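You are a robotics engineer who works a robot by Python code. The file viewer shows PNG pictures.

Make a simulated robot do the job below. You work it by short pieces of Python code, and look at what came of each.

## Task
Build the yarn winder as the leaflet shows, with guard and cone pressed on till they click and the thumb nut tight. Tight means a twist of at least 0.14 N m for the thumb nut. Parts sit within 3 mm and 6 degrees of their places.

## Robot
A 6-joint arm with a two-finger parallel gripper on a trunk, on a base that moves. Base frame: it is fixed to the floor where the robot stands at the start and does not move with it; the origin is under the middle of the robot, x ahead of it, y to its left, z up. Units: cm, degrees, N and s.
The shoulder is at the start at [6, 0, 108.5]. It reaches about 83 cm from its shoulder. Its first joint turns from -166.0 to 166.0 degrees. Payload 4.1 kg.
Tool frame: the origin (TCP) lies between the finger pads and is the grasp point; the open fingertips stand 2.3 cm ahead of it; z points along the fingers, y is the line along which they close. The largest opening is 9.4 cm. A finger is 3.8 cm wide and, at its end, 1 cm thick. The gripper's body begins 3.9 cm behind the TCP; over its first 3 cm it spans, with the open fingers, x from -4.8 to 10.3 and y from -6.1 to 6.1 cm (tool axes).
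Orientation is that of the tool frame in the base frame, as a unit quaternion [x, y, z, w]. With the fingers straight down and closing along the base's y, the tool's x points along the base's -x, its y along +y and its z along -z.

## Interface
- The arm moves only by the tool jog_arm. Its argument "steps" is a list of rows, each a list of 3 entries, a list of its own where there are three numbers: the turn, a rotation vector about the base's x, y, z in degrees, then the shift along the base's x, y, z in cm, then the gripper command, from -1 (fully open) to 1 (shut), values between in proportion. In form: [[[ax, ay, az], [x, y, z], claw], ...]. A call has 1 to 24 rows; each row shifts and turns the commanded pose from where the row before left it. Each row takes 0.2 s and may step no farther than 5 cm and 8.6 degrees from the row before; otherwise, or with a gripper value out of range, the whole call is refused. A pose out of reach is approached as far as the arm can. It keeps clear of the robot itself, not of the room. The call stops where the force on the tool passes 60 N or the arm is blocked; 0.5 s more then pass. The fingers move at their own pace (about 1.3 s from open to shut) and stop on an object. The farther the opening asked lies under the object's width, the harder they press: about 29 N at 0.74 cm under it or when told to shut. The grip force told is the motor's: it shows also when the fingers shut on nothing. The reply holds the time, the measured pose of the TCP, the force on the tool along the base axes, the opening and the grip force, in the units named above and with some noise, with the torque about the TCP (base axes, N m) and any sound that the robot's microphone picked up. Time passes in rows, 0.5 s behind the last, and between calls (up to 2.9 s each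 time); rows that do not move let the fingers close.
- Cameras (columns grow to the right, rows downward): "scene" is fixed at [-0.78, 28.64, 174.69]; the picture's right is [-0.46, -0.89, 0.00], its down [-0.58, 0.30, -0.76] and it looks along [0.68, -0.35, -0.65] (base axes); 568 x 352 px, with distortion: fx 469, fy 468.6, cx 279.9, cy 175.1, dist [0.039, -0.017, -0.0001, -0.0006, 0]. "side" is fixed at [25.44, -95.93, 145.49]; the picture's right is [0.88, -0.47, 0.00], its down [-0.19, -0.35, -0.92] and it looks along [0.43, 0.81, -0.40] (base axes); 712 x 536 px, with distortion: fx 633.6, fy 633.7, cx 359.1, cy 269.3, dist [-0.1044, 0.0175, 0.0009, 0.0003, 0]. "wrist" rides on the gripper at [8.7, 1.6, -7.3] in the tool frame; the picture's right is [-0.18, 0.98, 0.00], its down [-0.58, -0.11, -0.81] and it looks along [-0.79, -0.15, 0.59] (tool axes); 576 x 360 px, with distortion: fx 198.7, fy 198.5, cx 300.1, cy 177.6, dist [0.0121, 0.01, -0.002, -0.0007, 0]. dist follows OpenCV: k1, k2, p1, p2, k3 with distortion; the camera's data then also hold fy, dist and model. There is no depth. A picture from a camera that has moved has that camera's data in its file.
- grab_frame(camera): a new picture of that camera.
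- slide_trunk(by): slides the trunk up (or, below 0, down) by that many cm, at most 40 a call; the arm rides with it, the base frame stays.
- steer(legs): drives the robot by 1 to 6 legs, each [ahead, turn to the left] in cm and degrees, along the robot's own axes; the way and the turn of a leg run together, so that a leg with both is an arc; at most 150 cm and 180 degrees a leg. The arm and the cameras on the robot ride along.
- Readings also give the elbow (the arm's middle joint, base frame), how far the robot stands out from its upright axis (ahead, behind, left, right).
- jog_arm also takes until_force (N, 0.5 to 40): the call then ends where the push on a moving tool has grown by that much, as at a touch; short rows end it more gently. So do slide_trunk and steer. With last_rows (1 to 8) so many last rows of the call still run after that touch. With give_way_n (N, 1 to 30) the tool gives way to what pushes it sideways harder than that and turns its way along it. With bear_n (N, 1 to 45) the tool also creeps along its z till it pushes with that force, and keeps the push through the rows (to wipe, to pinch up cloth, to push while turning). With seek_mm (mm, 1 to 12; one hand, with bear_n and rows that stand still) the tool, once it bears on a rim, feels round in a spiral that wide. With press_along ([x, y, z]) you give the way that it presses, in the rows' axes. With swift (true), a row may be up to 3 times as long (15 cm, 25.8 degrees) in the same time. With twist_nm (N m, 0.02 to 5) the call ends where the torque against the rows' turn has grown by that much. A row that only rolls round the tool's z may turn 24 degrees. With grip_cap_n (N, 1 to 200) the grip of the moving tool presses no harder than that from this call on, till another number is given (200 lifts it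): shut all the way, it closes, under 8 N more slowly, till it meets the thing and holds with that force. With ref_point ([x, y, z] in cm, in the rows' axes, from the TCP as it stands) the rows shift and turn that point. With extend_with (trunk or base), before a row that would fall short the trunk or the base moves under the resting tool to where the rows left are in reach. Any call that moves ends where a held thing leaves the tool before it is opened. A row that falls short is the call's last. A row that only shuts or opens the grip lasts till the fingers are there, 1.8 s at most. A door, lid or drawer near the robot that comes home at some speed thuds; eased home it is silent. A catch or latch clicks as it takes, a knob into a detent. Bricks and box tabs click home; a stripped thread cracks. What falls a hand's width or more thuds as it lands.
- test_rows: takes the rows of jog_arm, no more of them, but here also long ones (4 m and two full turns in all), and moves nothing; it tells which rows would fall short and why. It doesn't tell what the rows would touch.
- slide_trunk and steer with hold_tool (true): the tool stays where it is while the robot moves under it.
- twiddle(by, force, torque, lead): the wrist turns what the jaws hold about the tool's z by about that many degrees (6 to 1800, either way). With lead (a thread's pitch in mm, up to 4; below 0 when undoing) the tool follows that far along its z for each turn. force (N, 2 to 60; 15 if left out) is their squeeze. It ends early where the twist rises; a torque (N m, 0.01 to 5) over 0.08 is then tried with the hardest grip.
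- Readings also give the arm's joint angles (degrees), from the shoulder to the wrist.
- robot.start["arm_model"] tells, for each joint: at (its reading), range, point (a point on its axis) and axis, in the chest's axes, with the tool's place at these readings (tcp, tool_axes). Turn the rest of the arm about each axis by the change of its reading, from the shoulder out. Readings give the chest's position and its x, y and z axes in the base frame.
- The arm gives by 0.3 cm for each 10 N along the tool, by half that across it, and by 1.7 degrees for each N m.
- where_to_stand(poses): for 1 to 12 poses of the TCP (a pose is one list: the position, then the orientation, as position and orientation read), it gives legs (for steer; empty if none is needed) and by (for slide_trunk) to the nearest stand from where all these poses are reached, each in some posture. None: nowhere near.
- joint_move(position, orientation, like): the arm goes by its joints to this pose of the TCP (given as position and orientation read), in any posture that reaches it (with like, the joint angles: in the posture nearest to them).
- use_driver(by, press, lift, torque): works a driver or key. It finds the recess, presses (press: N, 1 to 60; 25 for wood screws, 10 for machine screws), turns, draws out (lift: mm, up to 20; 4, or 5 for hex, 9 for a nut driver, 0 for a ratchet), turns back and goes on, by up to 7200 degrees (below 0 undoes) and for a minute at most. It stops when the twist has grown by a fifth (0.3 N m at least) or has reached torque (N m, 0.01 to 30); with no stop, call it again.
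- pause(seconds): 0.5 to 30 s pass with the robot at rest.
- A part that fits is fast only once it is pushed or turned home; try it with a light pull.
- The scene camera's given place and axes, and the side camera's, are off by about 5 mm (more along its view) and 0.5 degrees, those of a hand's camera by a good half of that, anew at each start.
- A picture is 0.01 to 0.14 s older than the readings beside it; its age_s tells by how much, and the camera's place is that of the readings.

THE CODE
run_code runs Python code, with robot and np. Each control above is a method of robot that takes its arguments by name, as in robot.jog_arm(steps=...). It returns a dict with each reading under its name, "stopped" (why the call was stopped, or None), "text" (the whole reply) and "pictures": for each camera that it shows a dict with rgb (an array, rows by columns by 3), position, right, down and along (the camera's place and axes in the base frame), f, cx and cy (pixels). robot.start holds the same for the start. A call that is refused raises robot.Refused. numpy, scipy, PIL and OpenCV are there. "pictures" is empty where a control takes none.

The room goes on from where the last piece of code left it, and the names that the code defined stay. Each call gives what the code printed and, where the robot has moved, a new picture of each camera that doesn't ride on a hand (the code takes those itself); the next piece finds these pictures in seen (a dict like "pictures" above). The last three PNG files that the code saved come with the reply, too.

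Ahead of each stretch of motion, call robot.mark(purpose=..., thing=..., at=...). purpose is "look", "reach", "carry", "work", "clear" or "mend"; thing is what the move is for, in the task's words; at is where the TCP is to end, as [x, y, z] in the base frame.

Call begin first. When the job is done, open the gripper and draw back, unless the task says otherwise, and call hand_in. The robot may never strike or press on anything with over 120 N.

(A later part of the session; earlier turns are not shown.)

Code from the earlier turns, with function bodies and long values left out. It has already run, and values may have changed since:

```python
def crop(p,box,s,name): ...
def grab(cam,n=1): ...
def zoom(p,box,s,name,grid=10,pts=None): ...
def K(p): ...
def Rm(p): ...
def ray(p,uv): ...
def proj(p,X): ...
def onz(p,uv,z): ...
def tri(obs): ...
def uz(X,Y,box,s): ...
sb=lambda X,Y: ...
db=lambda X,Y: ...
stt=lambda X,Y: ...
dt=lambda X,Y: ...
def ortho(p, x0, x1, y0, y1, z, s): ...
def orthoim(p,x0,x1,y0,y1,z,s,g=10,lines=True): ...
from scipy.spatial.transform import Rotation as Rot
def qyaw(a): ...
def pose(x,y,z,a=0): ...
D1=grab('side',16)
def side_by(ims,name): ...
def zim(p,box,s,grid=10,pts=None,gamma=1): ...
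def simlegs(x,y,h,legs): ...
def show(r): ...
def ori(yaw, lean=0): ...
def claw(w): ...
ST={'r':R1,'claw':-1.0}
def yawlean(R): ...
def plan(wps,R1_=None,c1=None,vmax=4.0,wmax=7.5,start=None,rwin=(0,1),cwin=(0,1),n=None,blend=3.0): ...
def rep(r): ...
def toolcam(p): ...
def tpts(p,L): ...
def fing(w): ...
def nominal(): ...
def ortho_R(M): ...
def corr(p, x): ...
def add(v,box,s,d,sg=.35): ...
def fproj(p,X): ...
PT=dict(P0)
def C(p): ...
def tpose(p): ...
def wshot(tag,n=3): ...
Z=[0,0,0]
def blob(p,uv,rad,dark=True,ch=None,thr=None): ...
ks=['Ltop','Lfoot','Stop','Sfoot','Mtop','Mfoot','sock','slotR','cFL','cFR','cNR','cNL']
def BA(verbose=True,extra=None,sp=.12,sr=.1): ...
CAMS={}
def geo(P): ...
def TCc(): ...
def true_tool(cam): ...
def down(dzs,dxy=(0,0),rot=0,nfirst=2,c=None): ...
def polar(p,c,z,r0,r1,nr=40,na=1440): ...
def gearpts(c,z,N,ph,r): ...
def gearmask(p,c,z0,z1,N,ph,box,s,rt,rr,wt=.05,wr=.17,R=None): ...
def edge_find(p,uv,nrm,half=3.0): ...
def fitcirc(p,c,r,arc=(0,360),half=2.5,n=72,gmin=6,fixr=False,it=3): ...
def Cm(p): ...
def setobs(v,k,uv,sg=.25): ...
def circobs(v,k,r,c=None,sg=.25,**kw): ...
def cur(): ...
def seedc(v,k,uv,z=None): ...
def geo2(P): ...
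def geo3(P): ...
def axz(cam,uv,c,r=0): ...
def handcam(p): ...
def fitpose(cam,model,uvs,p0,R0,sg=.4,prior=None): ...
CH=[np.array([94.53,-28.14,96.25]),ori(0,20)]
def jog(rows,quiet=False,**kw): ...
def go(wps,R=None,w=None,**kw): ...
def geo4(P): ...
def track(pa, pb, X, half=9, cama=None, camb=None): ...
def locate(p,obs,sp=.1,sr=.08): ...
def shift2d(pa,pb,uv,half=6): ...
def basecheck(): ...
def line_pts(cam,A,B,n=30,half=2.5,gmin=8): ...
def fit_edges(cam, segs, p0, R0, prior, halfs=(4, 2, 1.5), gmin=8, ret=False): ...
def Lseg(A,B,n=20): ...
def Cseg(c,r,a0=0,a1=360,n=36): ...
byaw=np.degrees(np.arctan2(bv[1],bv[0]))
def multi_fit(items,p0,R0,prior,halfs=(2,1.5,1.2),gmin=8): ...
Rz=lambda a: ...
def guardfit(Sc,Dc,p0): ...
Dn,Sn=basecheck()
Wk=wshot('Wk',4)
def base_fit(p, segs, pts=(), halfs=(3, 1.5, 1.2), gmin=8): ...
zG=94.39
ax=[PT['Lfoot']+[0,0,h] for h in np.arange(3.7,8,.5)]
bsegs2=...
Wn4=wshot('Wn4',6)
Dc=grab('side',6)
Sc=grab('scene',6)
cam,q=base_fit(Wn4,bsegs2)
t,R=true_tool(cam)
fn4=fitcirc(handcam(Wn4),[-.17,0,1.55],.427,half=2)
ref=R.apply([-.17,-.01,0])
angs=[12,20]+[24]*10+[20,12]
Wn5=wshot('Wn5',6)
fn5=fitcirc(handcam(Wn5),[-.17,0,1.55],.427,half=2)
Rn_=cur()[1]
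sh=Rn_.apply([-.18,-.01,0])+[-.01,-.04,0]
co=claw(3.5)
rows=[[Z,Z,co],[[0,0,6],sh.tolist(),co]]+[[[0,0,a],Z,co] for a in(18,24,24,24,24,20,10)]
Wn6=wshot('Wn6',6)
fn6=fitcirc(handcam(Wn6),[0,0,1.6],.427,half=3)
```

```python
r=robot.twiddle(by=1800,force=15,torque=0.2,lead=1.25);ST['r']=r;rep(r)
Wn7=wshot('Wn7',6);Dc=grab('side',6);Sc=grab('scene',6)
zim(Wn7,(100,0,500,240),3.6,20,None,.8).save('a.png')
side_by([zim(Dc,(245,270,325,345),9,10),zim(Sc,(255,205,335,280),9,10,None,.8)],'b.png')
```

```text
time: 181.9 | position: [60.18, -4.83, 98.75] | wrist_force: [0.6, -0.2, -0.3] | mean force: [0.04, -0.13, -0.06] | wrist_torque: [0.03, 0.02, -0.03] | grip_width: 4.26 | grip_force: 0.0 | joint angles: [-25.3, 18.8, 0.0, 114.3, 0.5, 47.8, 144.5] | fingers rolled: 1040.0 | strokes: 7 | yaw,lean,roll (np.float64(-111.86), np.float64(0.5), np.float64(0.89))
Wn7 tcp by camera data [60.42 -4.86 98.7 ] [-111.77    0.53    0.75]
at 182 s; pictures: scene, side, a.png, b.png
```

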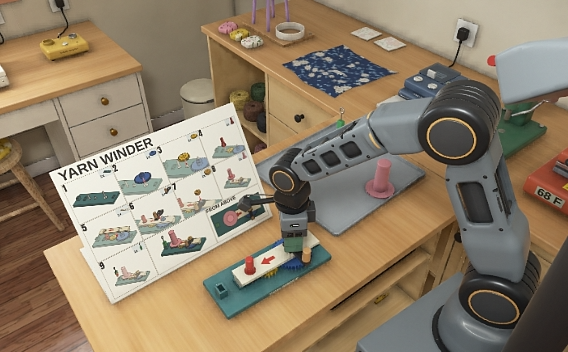

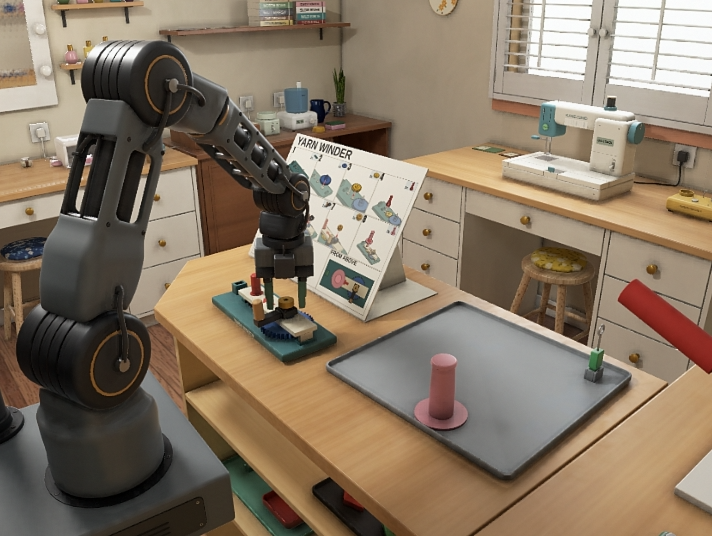

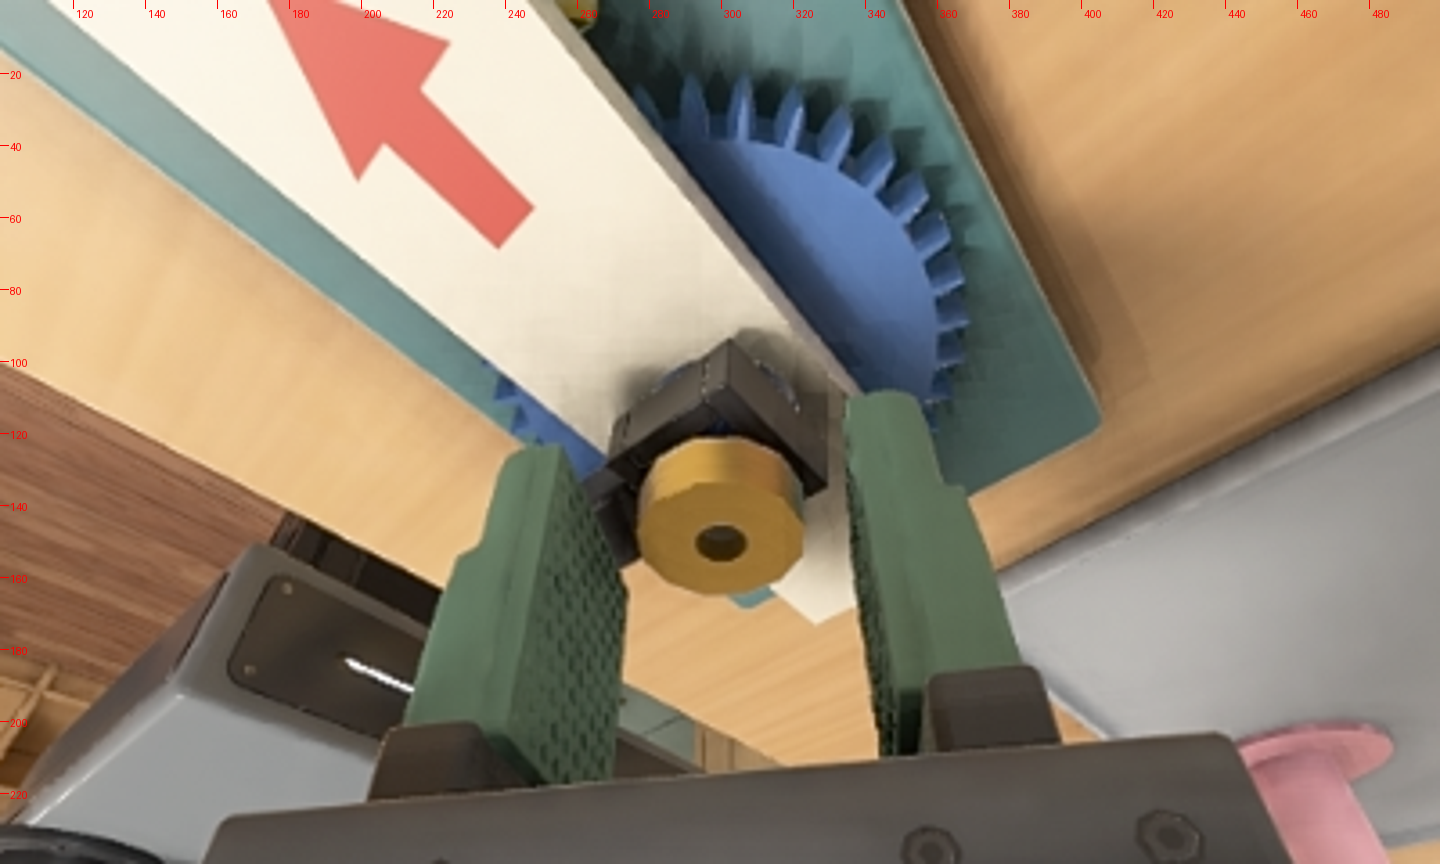

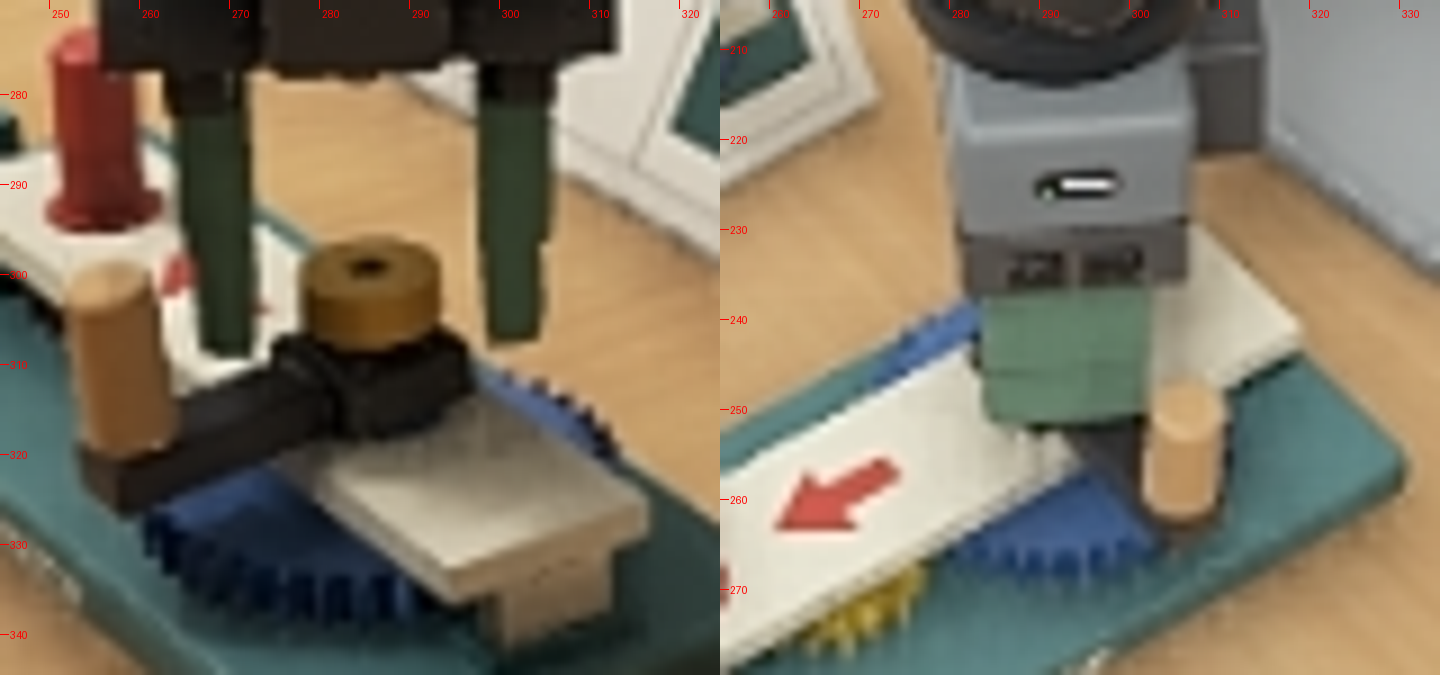

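```python
print(r['stopped'])
r=robot.twiddle(by=720,force=15,torque=0.2,lead=1.25);ST['r']=r;print(r['text'])
Wn8=wshot('Wn8',6);Dc=grab('side',6);Sc=grab('scene',6)
zim(Wn8,(100,0,500,240),3.6,20,None,.8).save('a.png')
side_by([zim(Dc,(245,270,325,345),9,10),zim(Sc,(255,205,335,280),9,10,None,.8)],'b.png')
```

```text
None
time: 204.7
position: [60.32, -4.92, 98.7]
orientation: [-0.001, 1.0, -0.003, -0.005]
wrist_force: [-0.5, -0.5, -0.3]
mean force: [0.05, 0.13, -0.36]
wrist_torque: [0.01, -0.01, 0.01]
grip_width: 3.98
grip_force: 0.0
joint angles: [-25.5, 18.8, 0.0, 114.2, -0.1, 47.7, 33.2]
elbow: [37.79, -19.49, 136.8]
trunk travel left (down, up): [-51.5, 7.5]
robot x, y, heading: [20.48, -27.78, 7.7]
stands out: [48.1, 25.8, 27.1, 26.8]
chest position: [20.7, -27.87, 108.31]
chest axes: [[0.9908, 0.1355, 0.0], [-0.1355, 0.9908, -0.0001], [0.0, 0.0001, 1.0]]
fingers rolled: 101.0
strokes: 3
stopped: the twist at the wrist rose to the torque asked for
Wn8 tcp by camera data [60.32 -4.88 98.84] [ 0.27 -0.44  0.44]
at 205 s; pictures: scene, side, a.png, b.png
```

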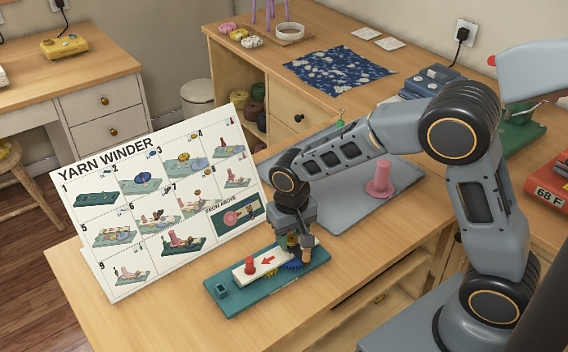

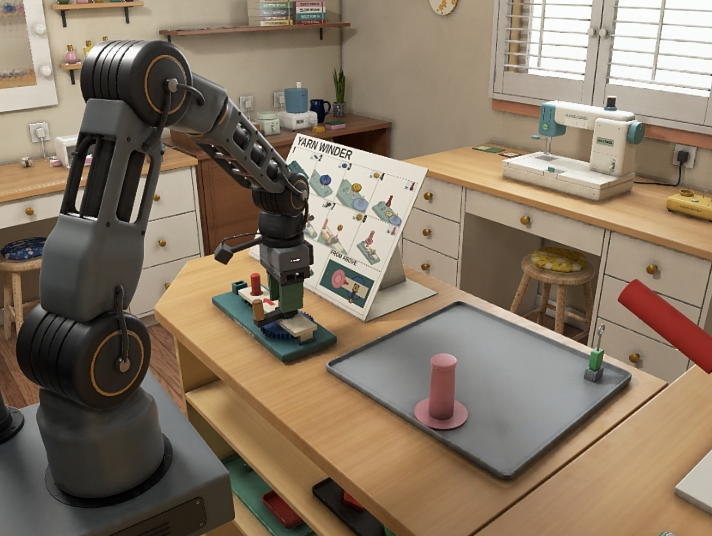

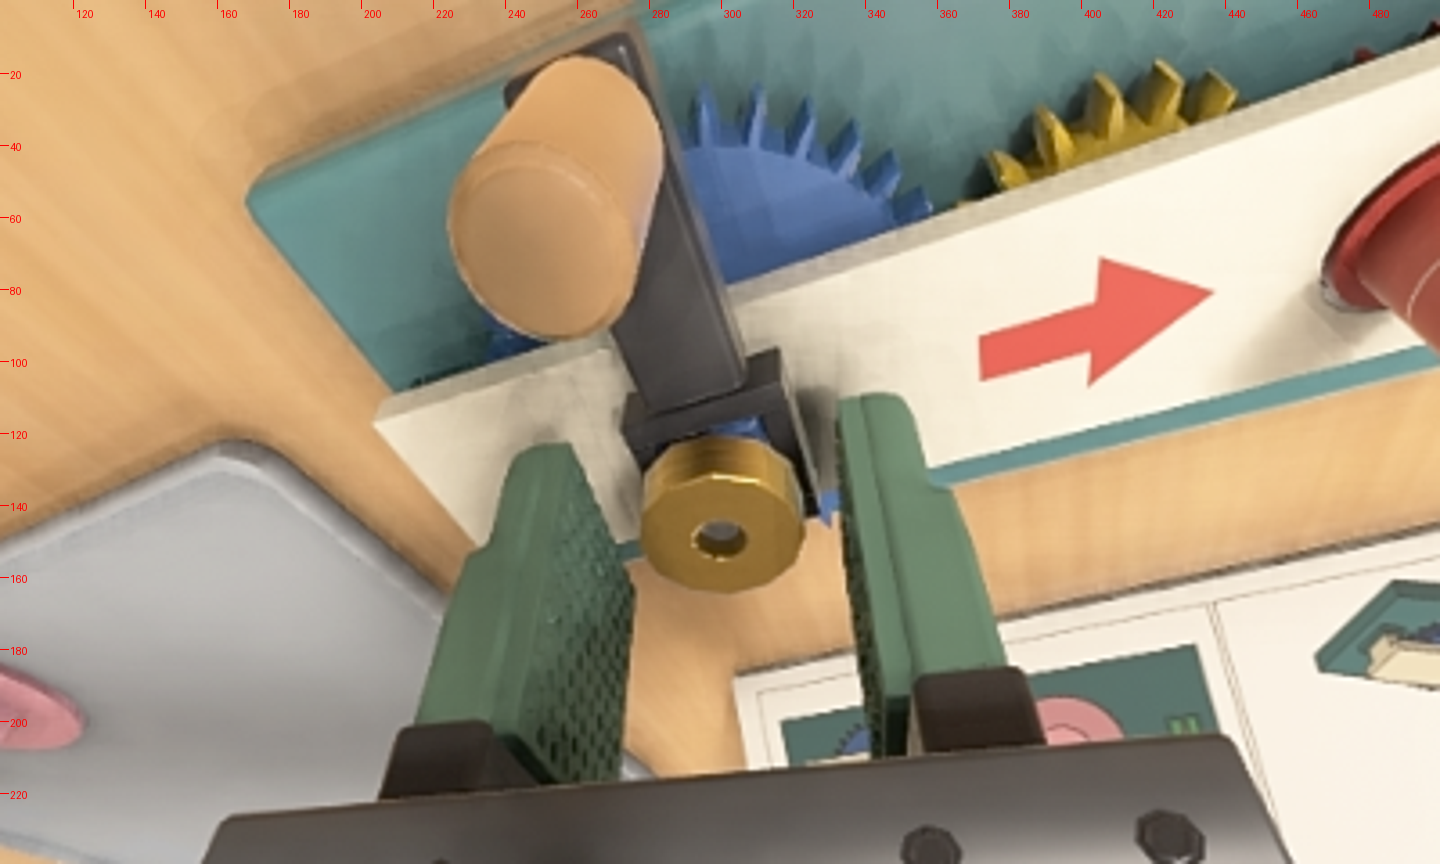

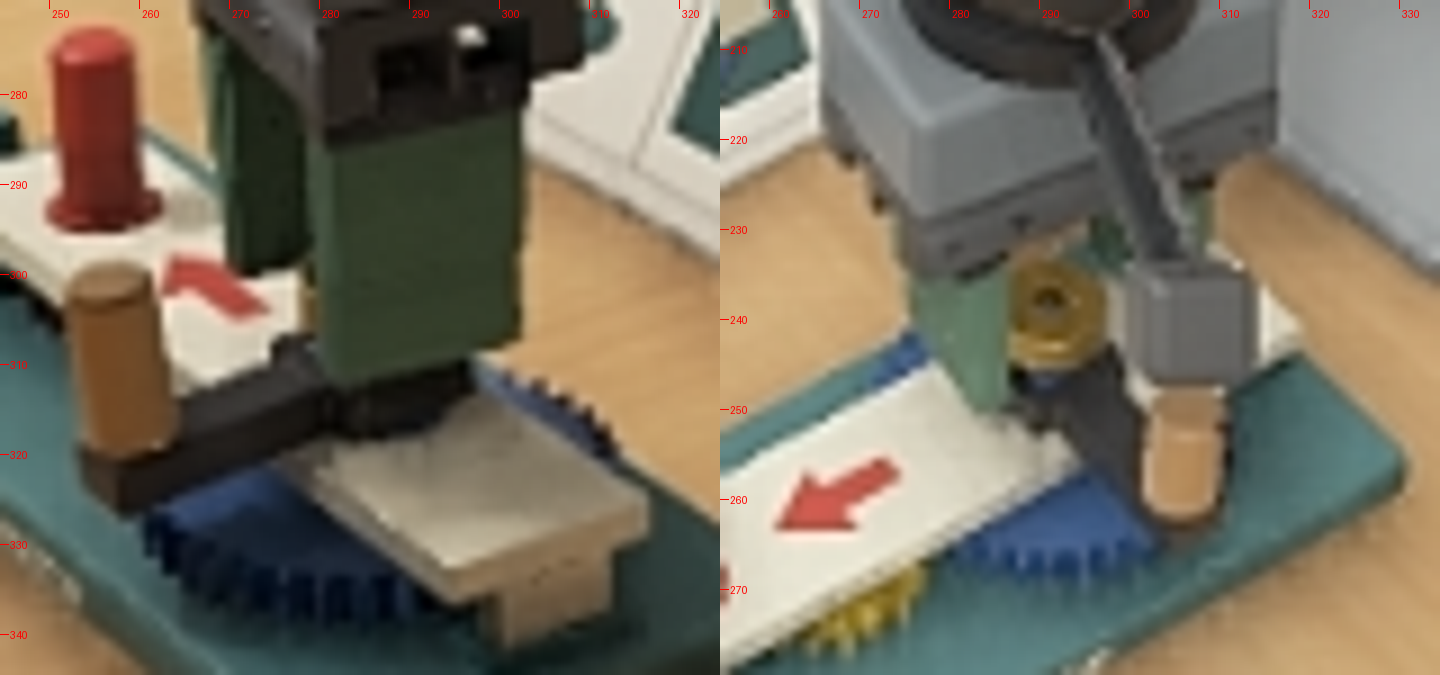

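```python
CH[0],CH[1]=cur()
ct=PT['conetop'];print(ct)
cam=Cm(Wk)
f=fitcirc(cam,[ct[0],ct[1],90.8],3.7,half=6,arc=(20,260));print('flange',f['c'],f['r'],f['rms'])
cc=f['c']
def halfw(cam,uv,c):
    d=ray(cam,np.array(uv,float));v=np.array(c[:2])-cam['position'][:2];dn=d[:2]/np.linalg.norm(d[:2])
    return round(dn[0]*v[1]-dn[1]*v[0],2),round(cam['position'][2]+d[2]*(v@dn)/np.linalg.norm(d[:2]),2)
for xy in[(368,490),(300,620),(210,795),(218,820),(127,468),(60,560),(2,648)]: print(halfw(cam,uz(*xy,(100,0),3.6),cc))
side_by([zim(Wk,(60,60,240,260),4.5,10,f['pts']),zim(D1,(410,345,475,435),10,10,proj(CAMS['D'],[[cc[0],cc[1],z] for z in(90.5,91,92,93,94,95,96,97,98,99,99.6)]))],'a.png')
```

```text
[ 70.5  -36.88  99.6 ]
flange [ 70.61 -37.07  90.8 ] 3.8052415425364643 0.11480088111708317
(np.float64(-1.85), np.float64(90.95))
(np.float64(-1.64), np.float64(94.8))
(np.float64(-1.48), np.float64(98.53))
(np.float64(-1.73), np.float64(98.92))
(np.float64(1.84), np.float64(93.18))
(np.float64(1.84), np.float64(95.43))
(np.float64(1.76), np.float64(97.15))
at 205 s; pictures: a.png
```

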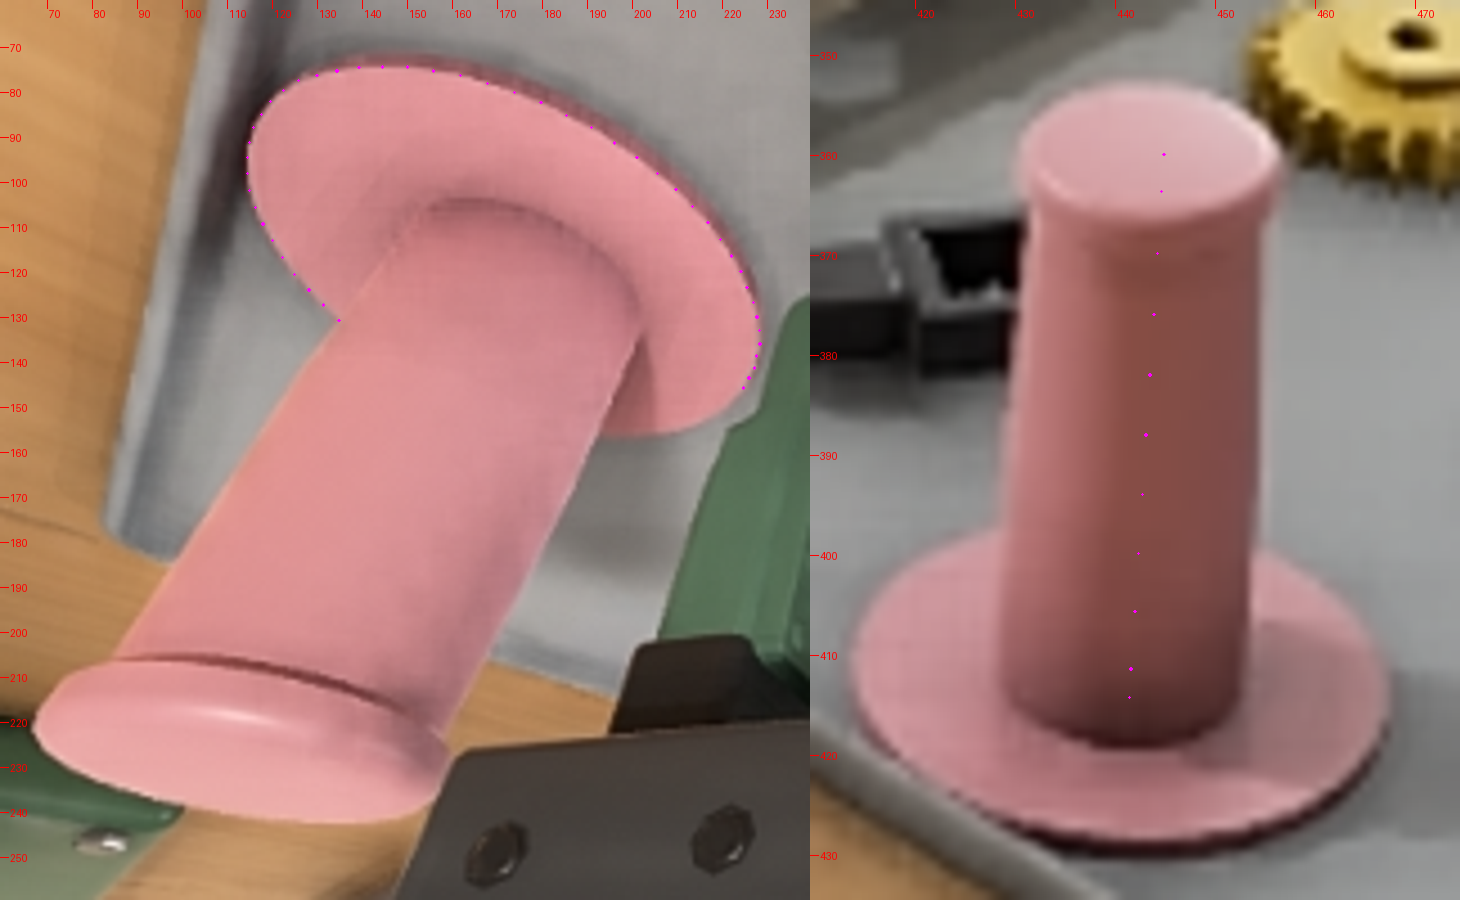

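```python
cc=np.array([70.47,-36.93]);ST['claw']=claw(4.0)
robot.mark(purpose='reach',thing='cone',at=[70.47,-36.93,97.3])
p=CH[0]
rows=go([[p[0],p[1],105.5],[cc[0],cc[1],106],[cc[0],cc[1],102.2]],ori(0),5.6,vmax=3.8,cwin=(.3,.7),blend=3.5)+down([.5,.3,.15],c=claw(5.6))
print(len(rows));r=jog(rows)
Wo=wshot('Wo',6)
f=fitcirc(Cm(Wo),[cc[0],cc[1],90.83],3.8,half=4,arc=(45,300));print('flange',f['c'],f['r'],f['rms'])
f2=fitcirc(Cm(Wo),[cc[0],cc[1],99.45],1.78,half=4,arc=(-90,90));print('cap',f2['c'],f2['r'],f2['rms'])
zim(Wo,(180,0,420,220),4.5,20,np.r_[f['pts'],f2['pts']],.9).save('a.png')
```

```text
18
time: 208.7 | position: [70.51, -37.03, 101.39] | wrist_force: [-0.1, -0.1, 0.1] | wrist_torque: [0.0, -0.01, 0.0] | grip_width: 5.59 | grip_force: 0.0 | joint angles: [20.6, 23.2, 0.0, 102.4, 0.2, 54.6, -12.8] | joints allow a turn about the tool's z of: [180.0, -160.0] | yaw,lean,roll (np.float64(-0.23), np.float64(-0.23), np.float64(-0.23))
   aim [ 70.47 -36.93 101.25] [-0.  0. -0.] measured [ 70.52 -36.96 101.43]
Wo tcp by camera data [ 70.53 -36.89 101.47] [-0.13 -0.07 -0.31]
flange [ 70.69 -36.93  90.83] 3.829633999099869 0.11635147734145496
cap [ 70.92 -36.97  99.45] 1.6333826674692837 0.133593810412081
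at 209 s; pictures: scene, side, a.png
```

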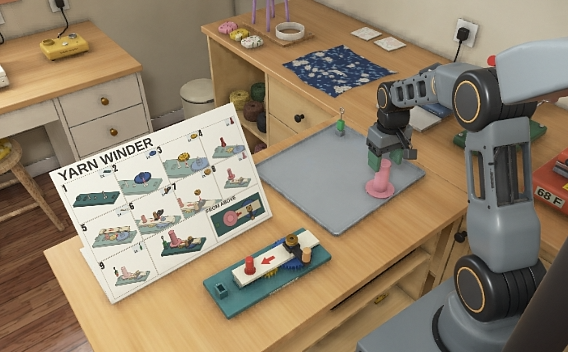

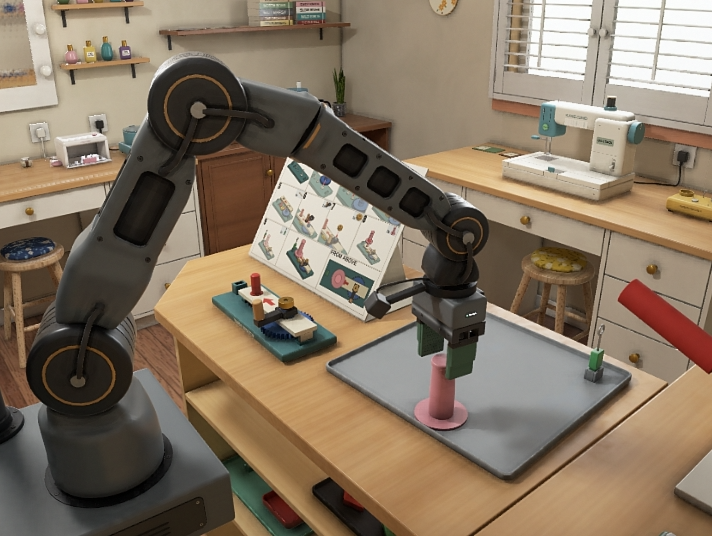

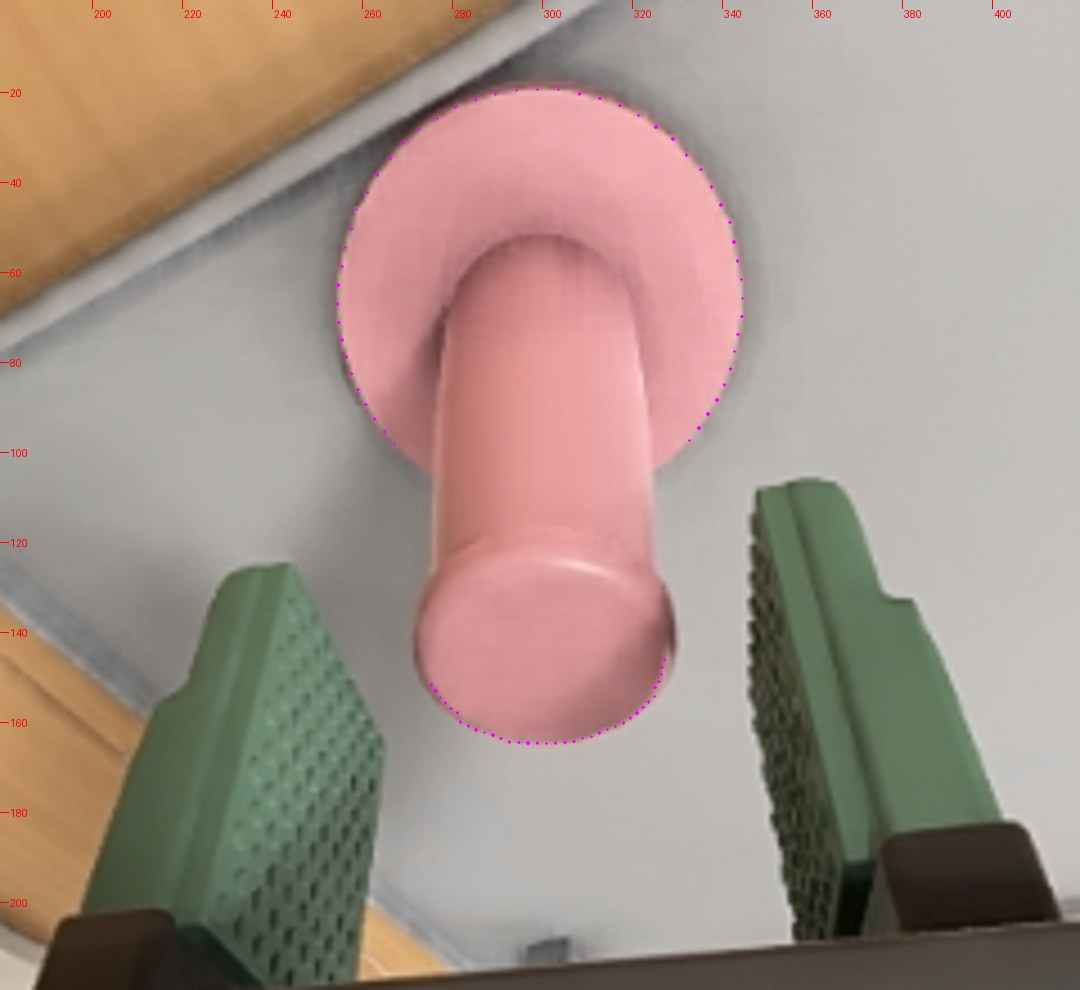

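```python
p=CH[0]
rows=go([p+[.12,.02,-1.5],p+[.12,.02,-4.0]],ori(0),4.8,vmax=1.1,cwin=(0,.7))
r=jog(rows+[[Z,Z,claw(4.8)],[Z,Z,1.0]])
Wo2=wshot('Wo2',6)
zf=cur()[0][2]-90.9
f=fitcirc(handcam(Wo2),[0,0,zf],3.8,half=5,arc=(-75,75));print('flange',f['c'],f['r'],f['rms'],f['n'])
zim(Wo2,(180,0,420,220),4.5,20,f['pts'],.9).save('a.png')
```

```text
time: 210.9 | position: [70.56, -36.79, 97.31] | wrist_force: [0.4, -0.1, 0.0] | mean force: [0.21, 0.04, 0.28] | wrist_torque: [-0.03, -0.01, 0.02] | grip_width: 3.43 | grip_force: 28.8 | joint angles: [20.4, 27.2, 0.0, 104.4, 0.2, 48.6, -12.5] | joints allow a turn about the tool's z of: [180.0, -160.0] | yaw,lean,roll (np.float64(-0.23), np.float64(-0.11), np.float64(-0.11))
   aim [ 70.59 -36.91  97.25] [ 0. -0. -0.] measured [ 70.52 -36.82  97.35]
Wo2 tcp by camera data [ 70.48 -36.86  97.38] [-0.01 -0.08 -0.19]
flange [-0.13 -0.01  6.45] 3.829530200037393 0.09017605389900604 30
at 211 s; pictures: scene, side, a.png
```

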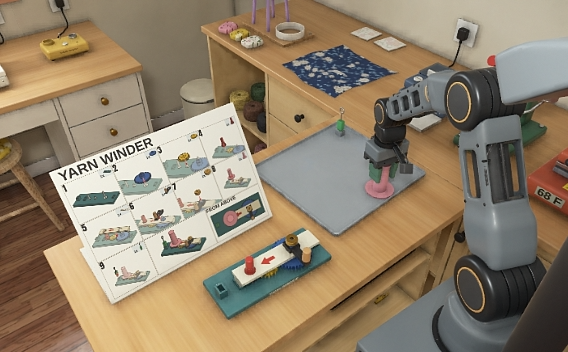

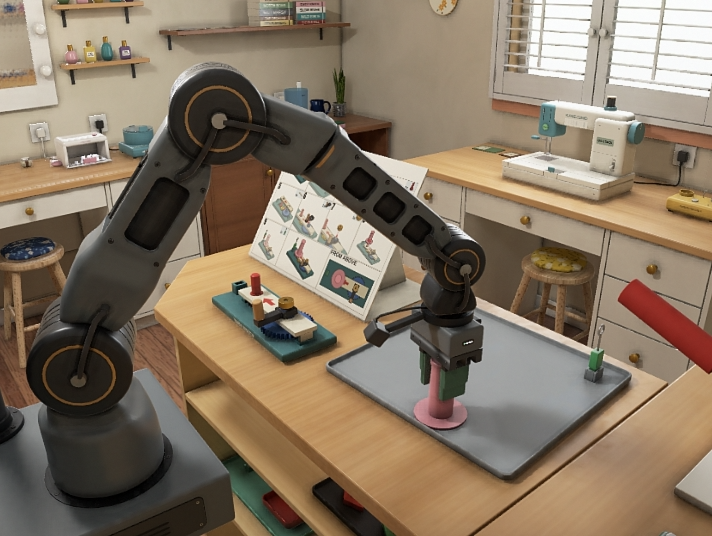

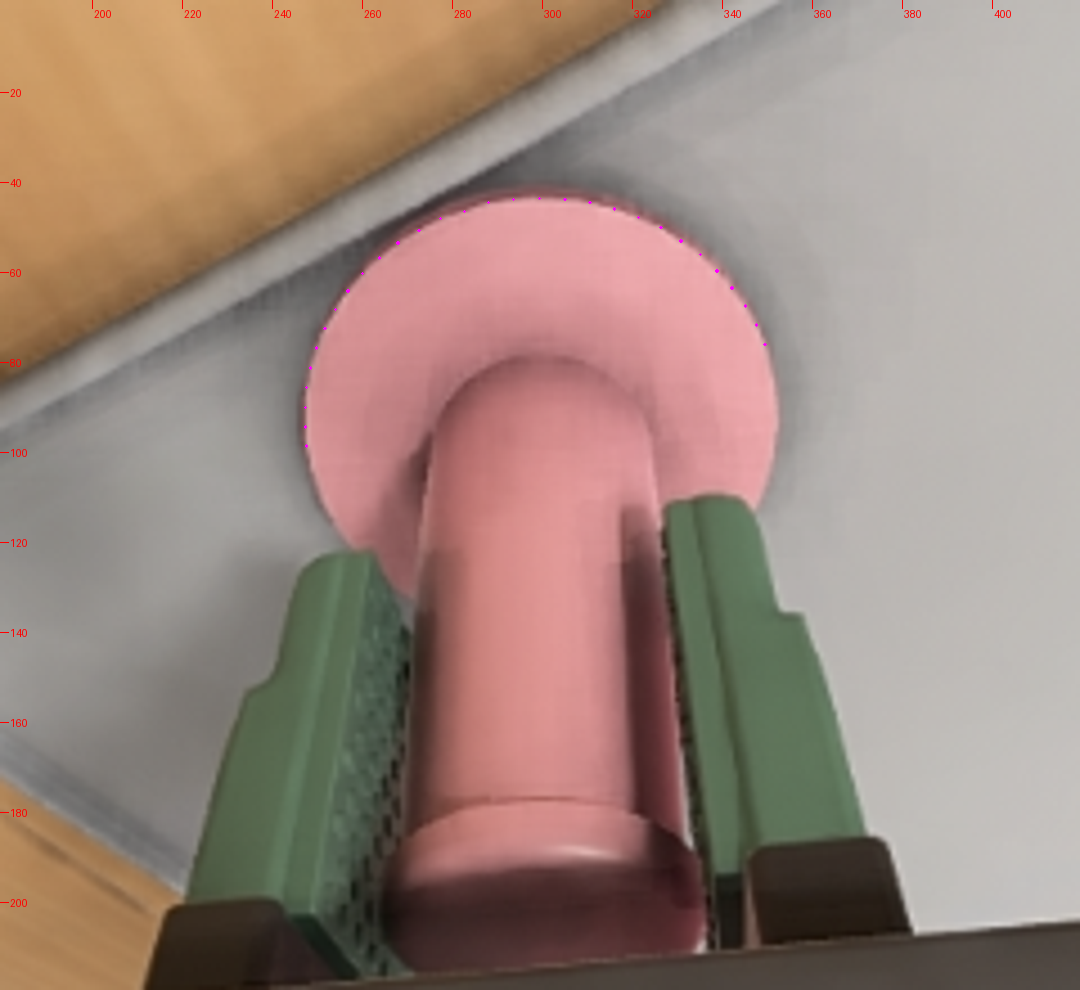

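```python
po=np.array([-.1,-.01,6.85]);Rp=ori(byaw);tgt=np.r_[PT['Mfoot'][:2],98.2+.55]-Rp.apply(po);print(tgt)
robot.mark(purpose='carry',thing='cone',at=[float(tgt[0]),float(tgt[1]),101.45])
p=CH[0]
rows=go([[p[0],p[1],106.5],[63.5,-12,108.8],[tgt[0],tgt[1],108.8],tgt+[0,0,1.0]],Rp,vmax=4.2,rwin=(.2,.8),blend=3)+down([.4,.3,.2,.1])
print(len(rows));r=jog(rows)
Wo3=wshot('Wo3',6);Dc=grab('side',6);Sc=grab('scene',6)
zim(Wo3,(60,0,500,220),3.3,20,proj(Cm(Wo3),[PT[k] for k in ks+['redin']]),.9).save('a.png')
side_by([zim(Dc,(215,215,305,315),7,10,proj(CAMS['D'],[PT['redin']])),zim(Sc,(205,195,295,295),7,10,proj(CAMS['S'],[PT['redin']]))],'b.png')
```

```text
[ 58.6   6.  105.6]
22
time: 215.6 | position: [58.7, 6.04, 105.71] | wrist_force: [-1.1, -1.0, 0.0] | wrist_torque: [0.03, -0.02, 0.0] | grip_width: 3.43 | grip_force: 29.8 | joint angles: [-38.1, 21.3, 0.0, 97.1, 0.1, 61.7, 37.5] | joints allow a turn about the tool's z of: [130.0, -210.0] | yaw,lean,roll (np.float64(8.38), np.float64(-0.11), np.float64(-0.01))
   aim [ 58.6   6.  105.6] [ 8.58 -0.    0.  ] measured [ 58.66   6.1  105.75]
Wo3 tcp by camera data [ 58.63   6.16 105.79] [ 8.52 -0.04 -0.  ]
at 216 s; pictures: scene, side, a.png, b.png
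```

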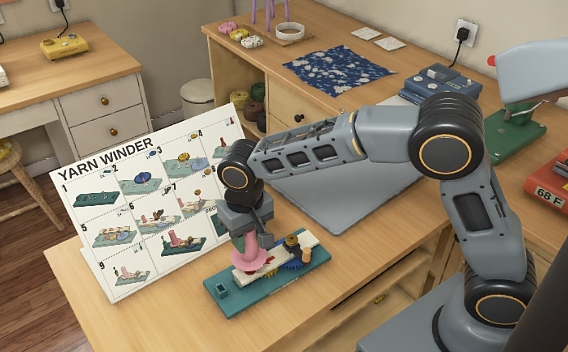

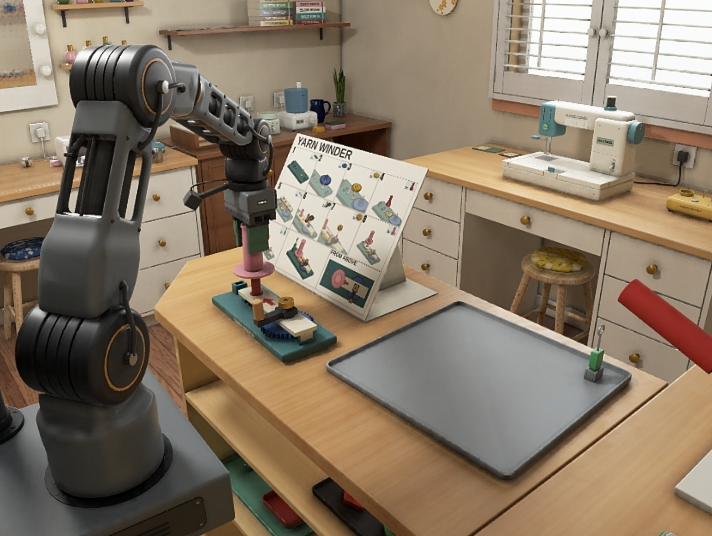

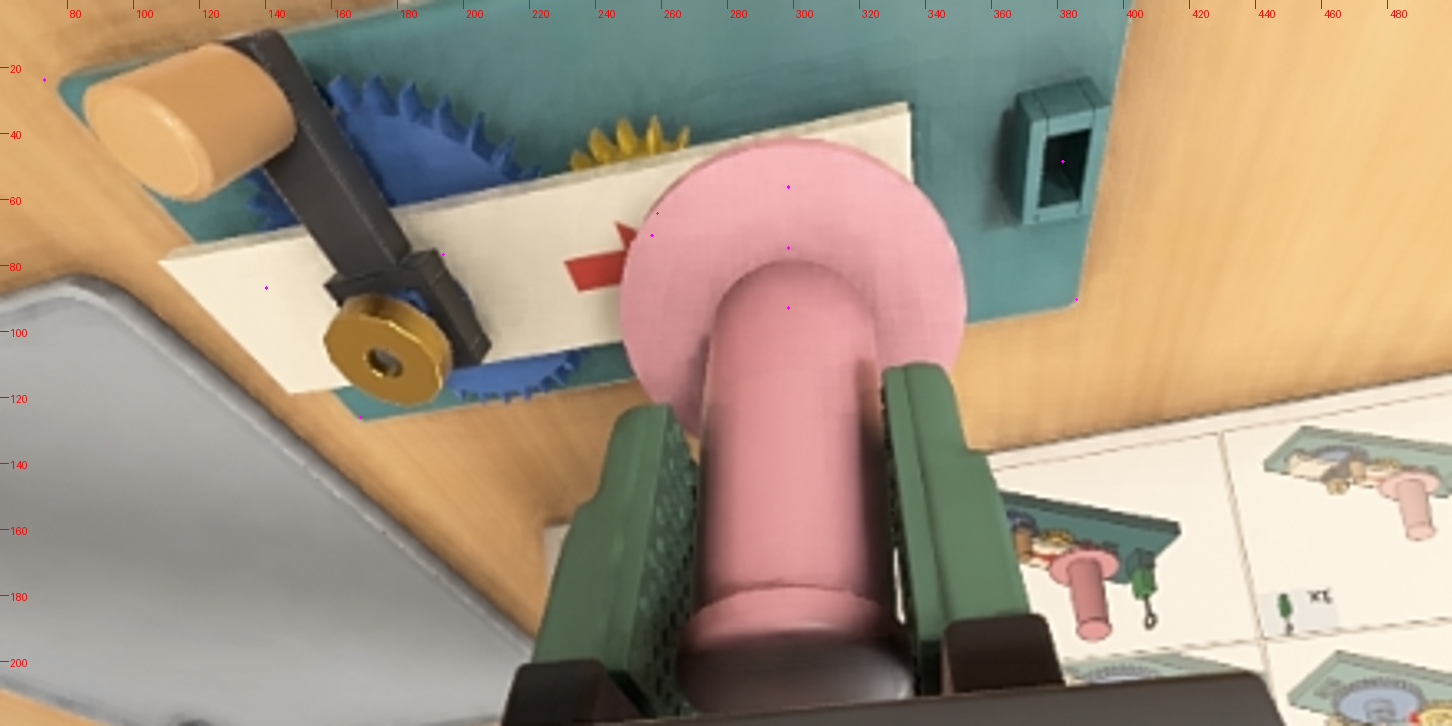

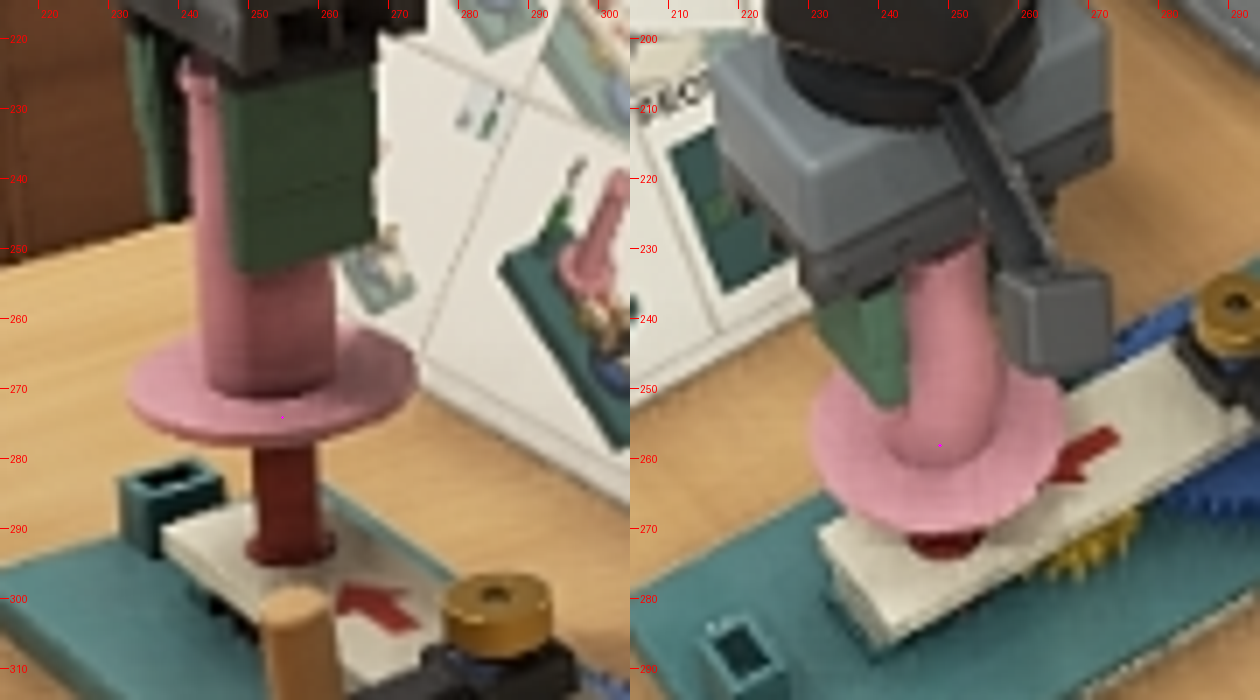

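```python
bsegs3=[Lseg([-6,2.2,zG],[-1.5,2.2,zG],10),Lseg([2,2.2,zG],[8,2.2,zG],12),Lseg([12.5,2.2,zG],[14,2.2,zG],4),Lseg([2,-2.2,zG],[6,-2.2,zG],10),Lseg([-6.35,-1.8,zG],[-6.35,1.8,zG],8),Lseg([14.35,1,zG],[14.35,2,zG],4),Cseg([0,0,97.22],.43,0,360,14),Cseg([0,0,97.22],1.37,180,340,12)]
cam,q=base_fit(Wo3,bsegs3)
t,R=true_tool(cam);f=fitcirc(handcam(Wo3),[-.1,0,6.45],3.8,half=3,arc=(-95,95));print(f['c'],f['r'])
print(t,yawlean(R),'flange',t+R.apply(f['c']),'M',PT['Mfoot'])
cS=CAMS['S']|{'rgb':Sc['rgb']};cD=CAMS['D']|{'rgb':Dc['rgb']}
pf,Rf,Q=multi_fit([(cS,[Cseg([0,0,-.15],3.82,55,260,30)]),(cD,[Cseg([0,0,-.15],3.82,-45,5,10),Cseg([0,0,-.15],3.82,135,185,10),Cseg([0,0,-.35],3.82,200,300,14)])],np.r_[58.6,6.03,99.3],Rot.identity(),[.3,.3,.2,.1,.1,.1])
S2=CAMS['S']|{'rgb':Sn['rgb']}
for nm,p,c_ in(('S',seen,None),):pass
side_by([zim(Dc,(225,245,285,300),11,10,np.r_[Q[1],proj(cD,[PT['Mfoot']+[0,0,h] for h in np.arange(2.5,9,.5)])]),zim(Sc,(220,232,280,287),11,10,np.r_[Q[0],proj(cS,[PT['Mfoot']+[0,0,h] for h in np.arange(2.5,9,.5)])])],'b.png')
for v in('Wk3','Wn3'):
    ff=fitcirc(CAMS[v],PT['Mfoot']+[0,0,6.2],.72,half=1.5,gmin=3);print(v,'red top',ff['c'],ff['r'])
```

```text
shift [-0.16  0.07  0.01] rot [ 0.   -0.06  0.01] n 65 med px 0.26 []
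[0.05 0.02 6.45] 3.7616557537892747
[ 58.5    6.15 105.76] (np.float64(8.46), np.float64(-0.05), np.float64(0.02)) flange [58.44  6.16 99.31] M [58.7   6.01 91.99]
fit [58.563, 6.094, 99.386, 0.013, 0.005, -0.0] sd [0.02 0.03 0.03 0.1  0.1  0.1 ] n [30, 31] med px 0.23505828404187012
Wk3 red top [58.73  6.15 98.19] 0.7161369914036185
Wn3 red top [58.64  6.12 98.19] 0.7001158521728938
at 216 s; pictures: b.png
```

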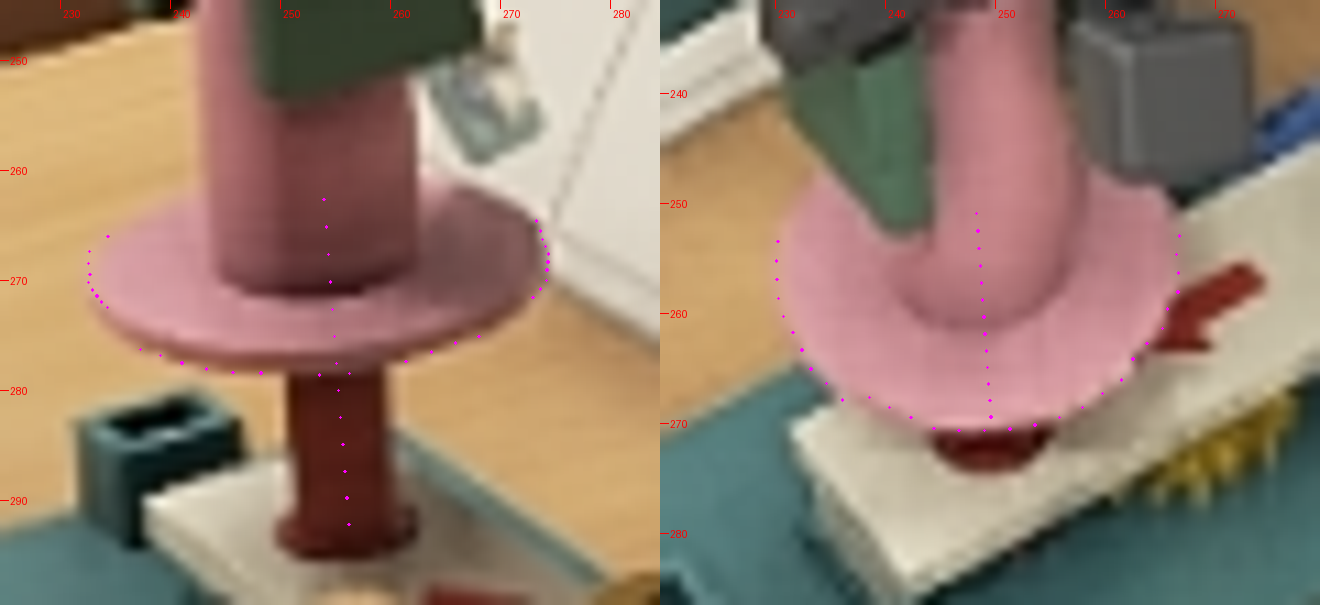

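```python
rows=down([.15,.18,.15,.12,.12,.12,.15,.22,.3,.35,.4,.4,.35,.3,.25,.2,.15,.15,.12,.12,.12,.12,.12,.12],(.08,.05))
print(sum(x[1][2] for x in rows))
r=jog(rows,until_force=6)
Wo4=wshot('Wo4',6);Dc=grab('side',6);Sc=grab('scene',6)
zim(Wo4,(60,0,500,220),3.3,20,None,.9).save('a.png')
side_by([zim(Dc,(215,225,305,325),7,10),zim(Sc,(205,205,295,305),7,10)],'b.png')
```

```text
-4.78
time: 221.1 | position: [58.67, 5.9, 101.11] | wrist_force: [-0.1, -0.1, -0.3] | wrist_torque: [-0.02, -0.01, 0.02] | grip_width: 3.43 | grip_force: 29.2 | joint angles: [-38.0, 24.9, 0.0, 100.1, 0.1, 55.1, 37.4] | joints allow a turn about the tool's z of: [130.0, -210.0] | heard: snap | stopped in row 24: the force on the tool changed by as much as was asked; the commanded pose now lies on the row's line, as far along as the tool got | yaw,lean,roll (np.float64(8.38), np.float64(-0.11), np.float64(-0.01))
   aim [ 58.68   6.05 101.21] [ 8.58 -0.    0.  ] measured [ 58.71   6.02 101.21]
Wo4 tcp by camera data [ 58.76   6.13 101.3 ] [8.5  0.01 0.01]
at 221 s; pictures: scene, side, a.png, b.png
```

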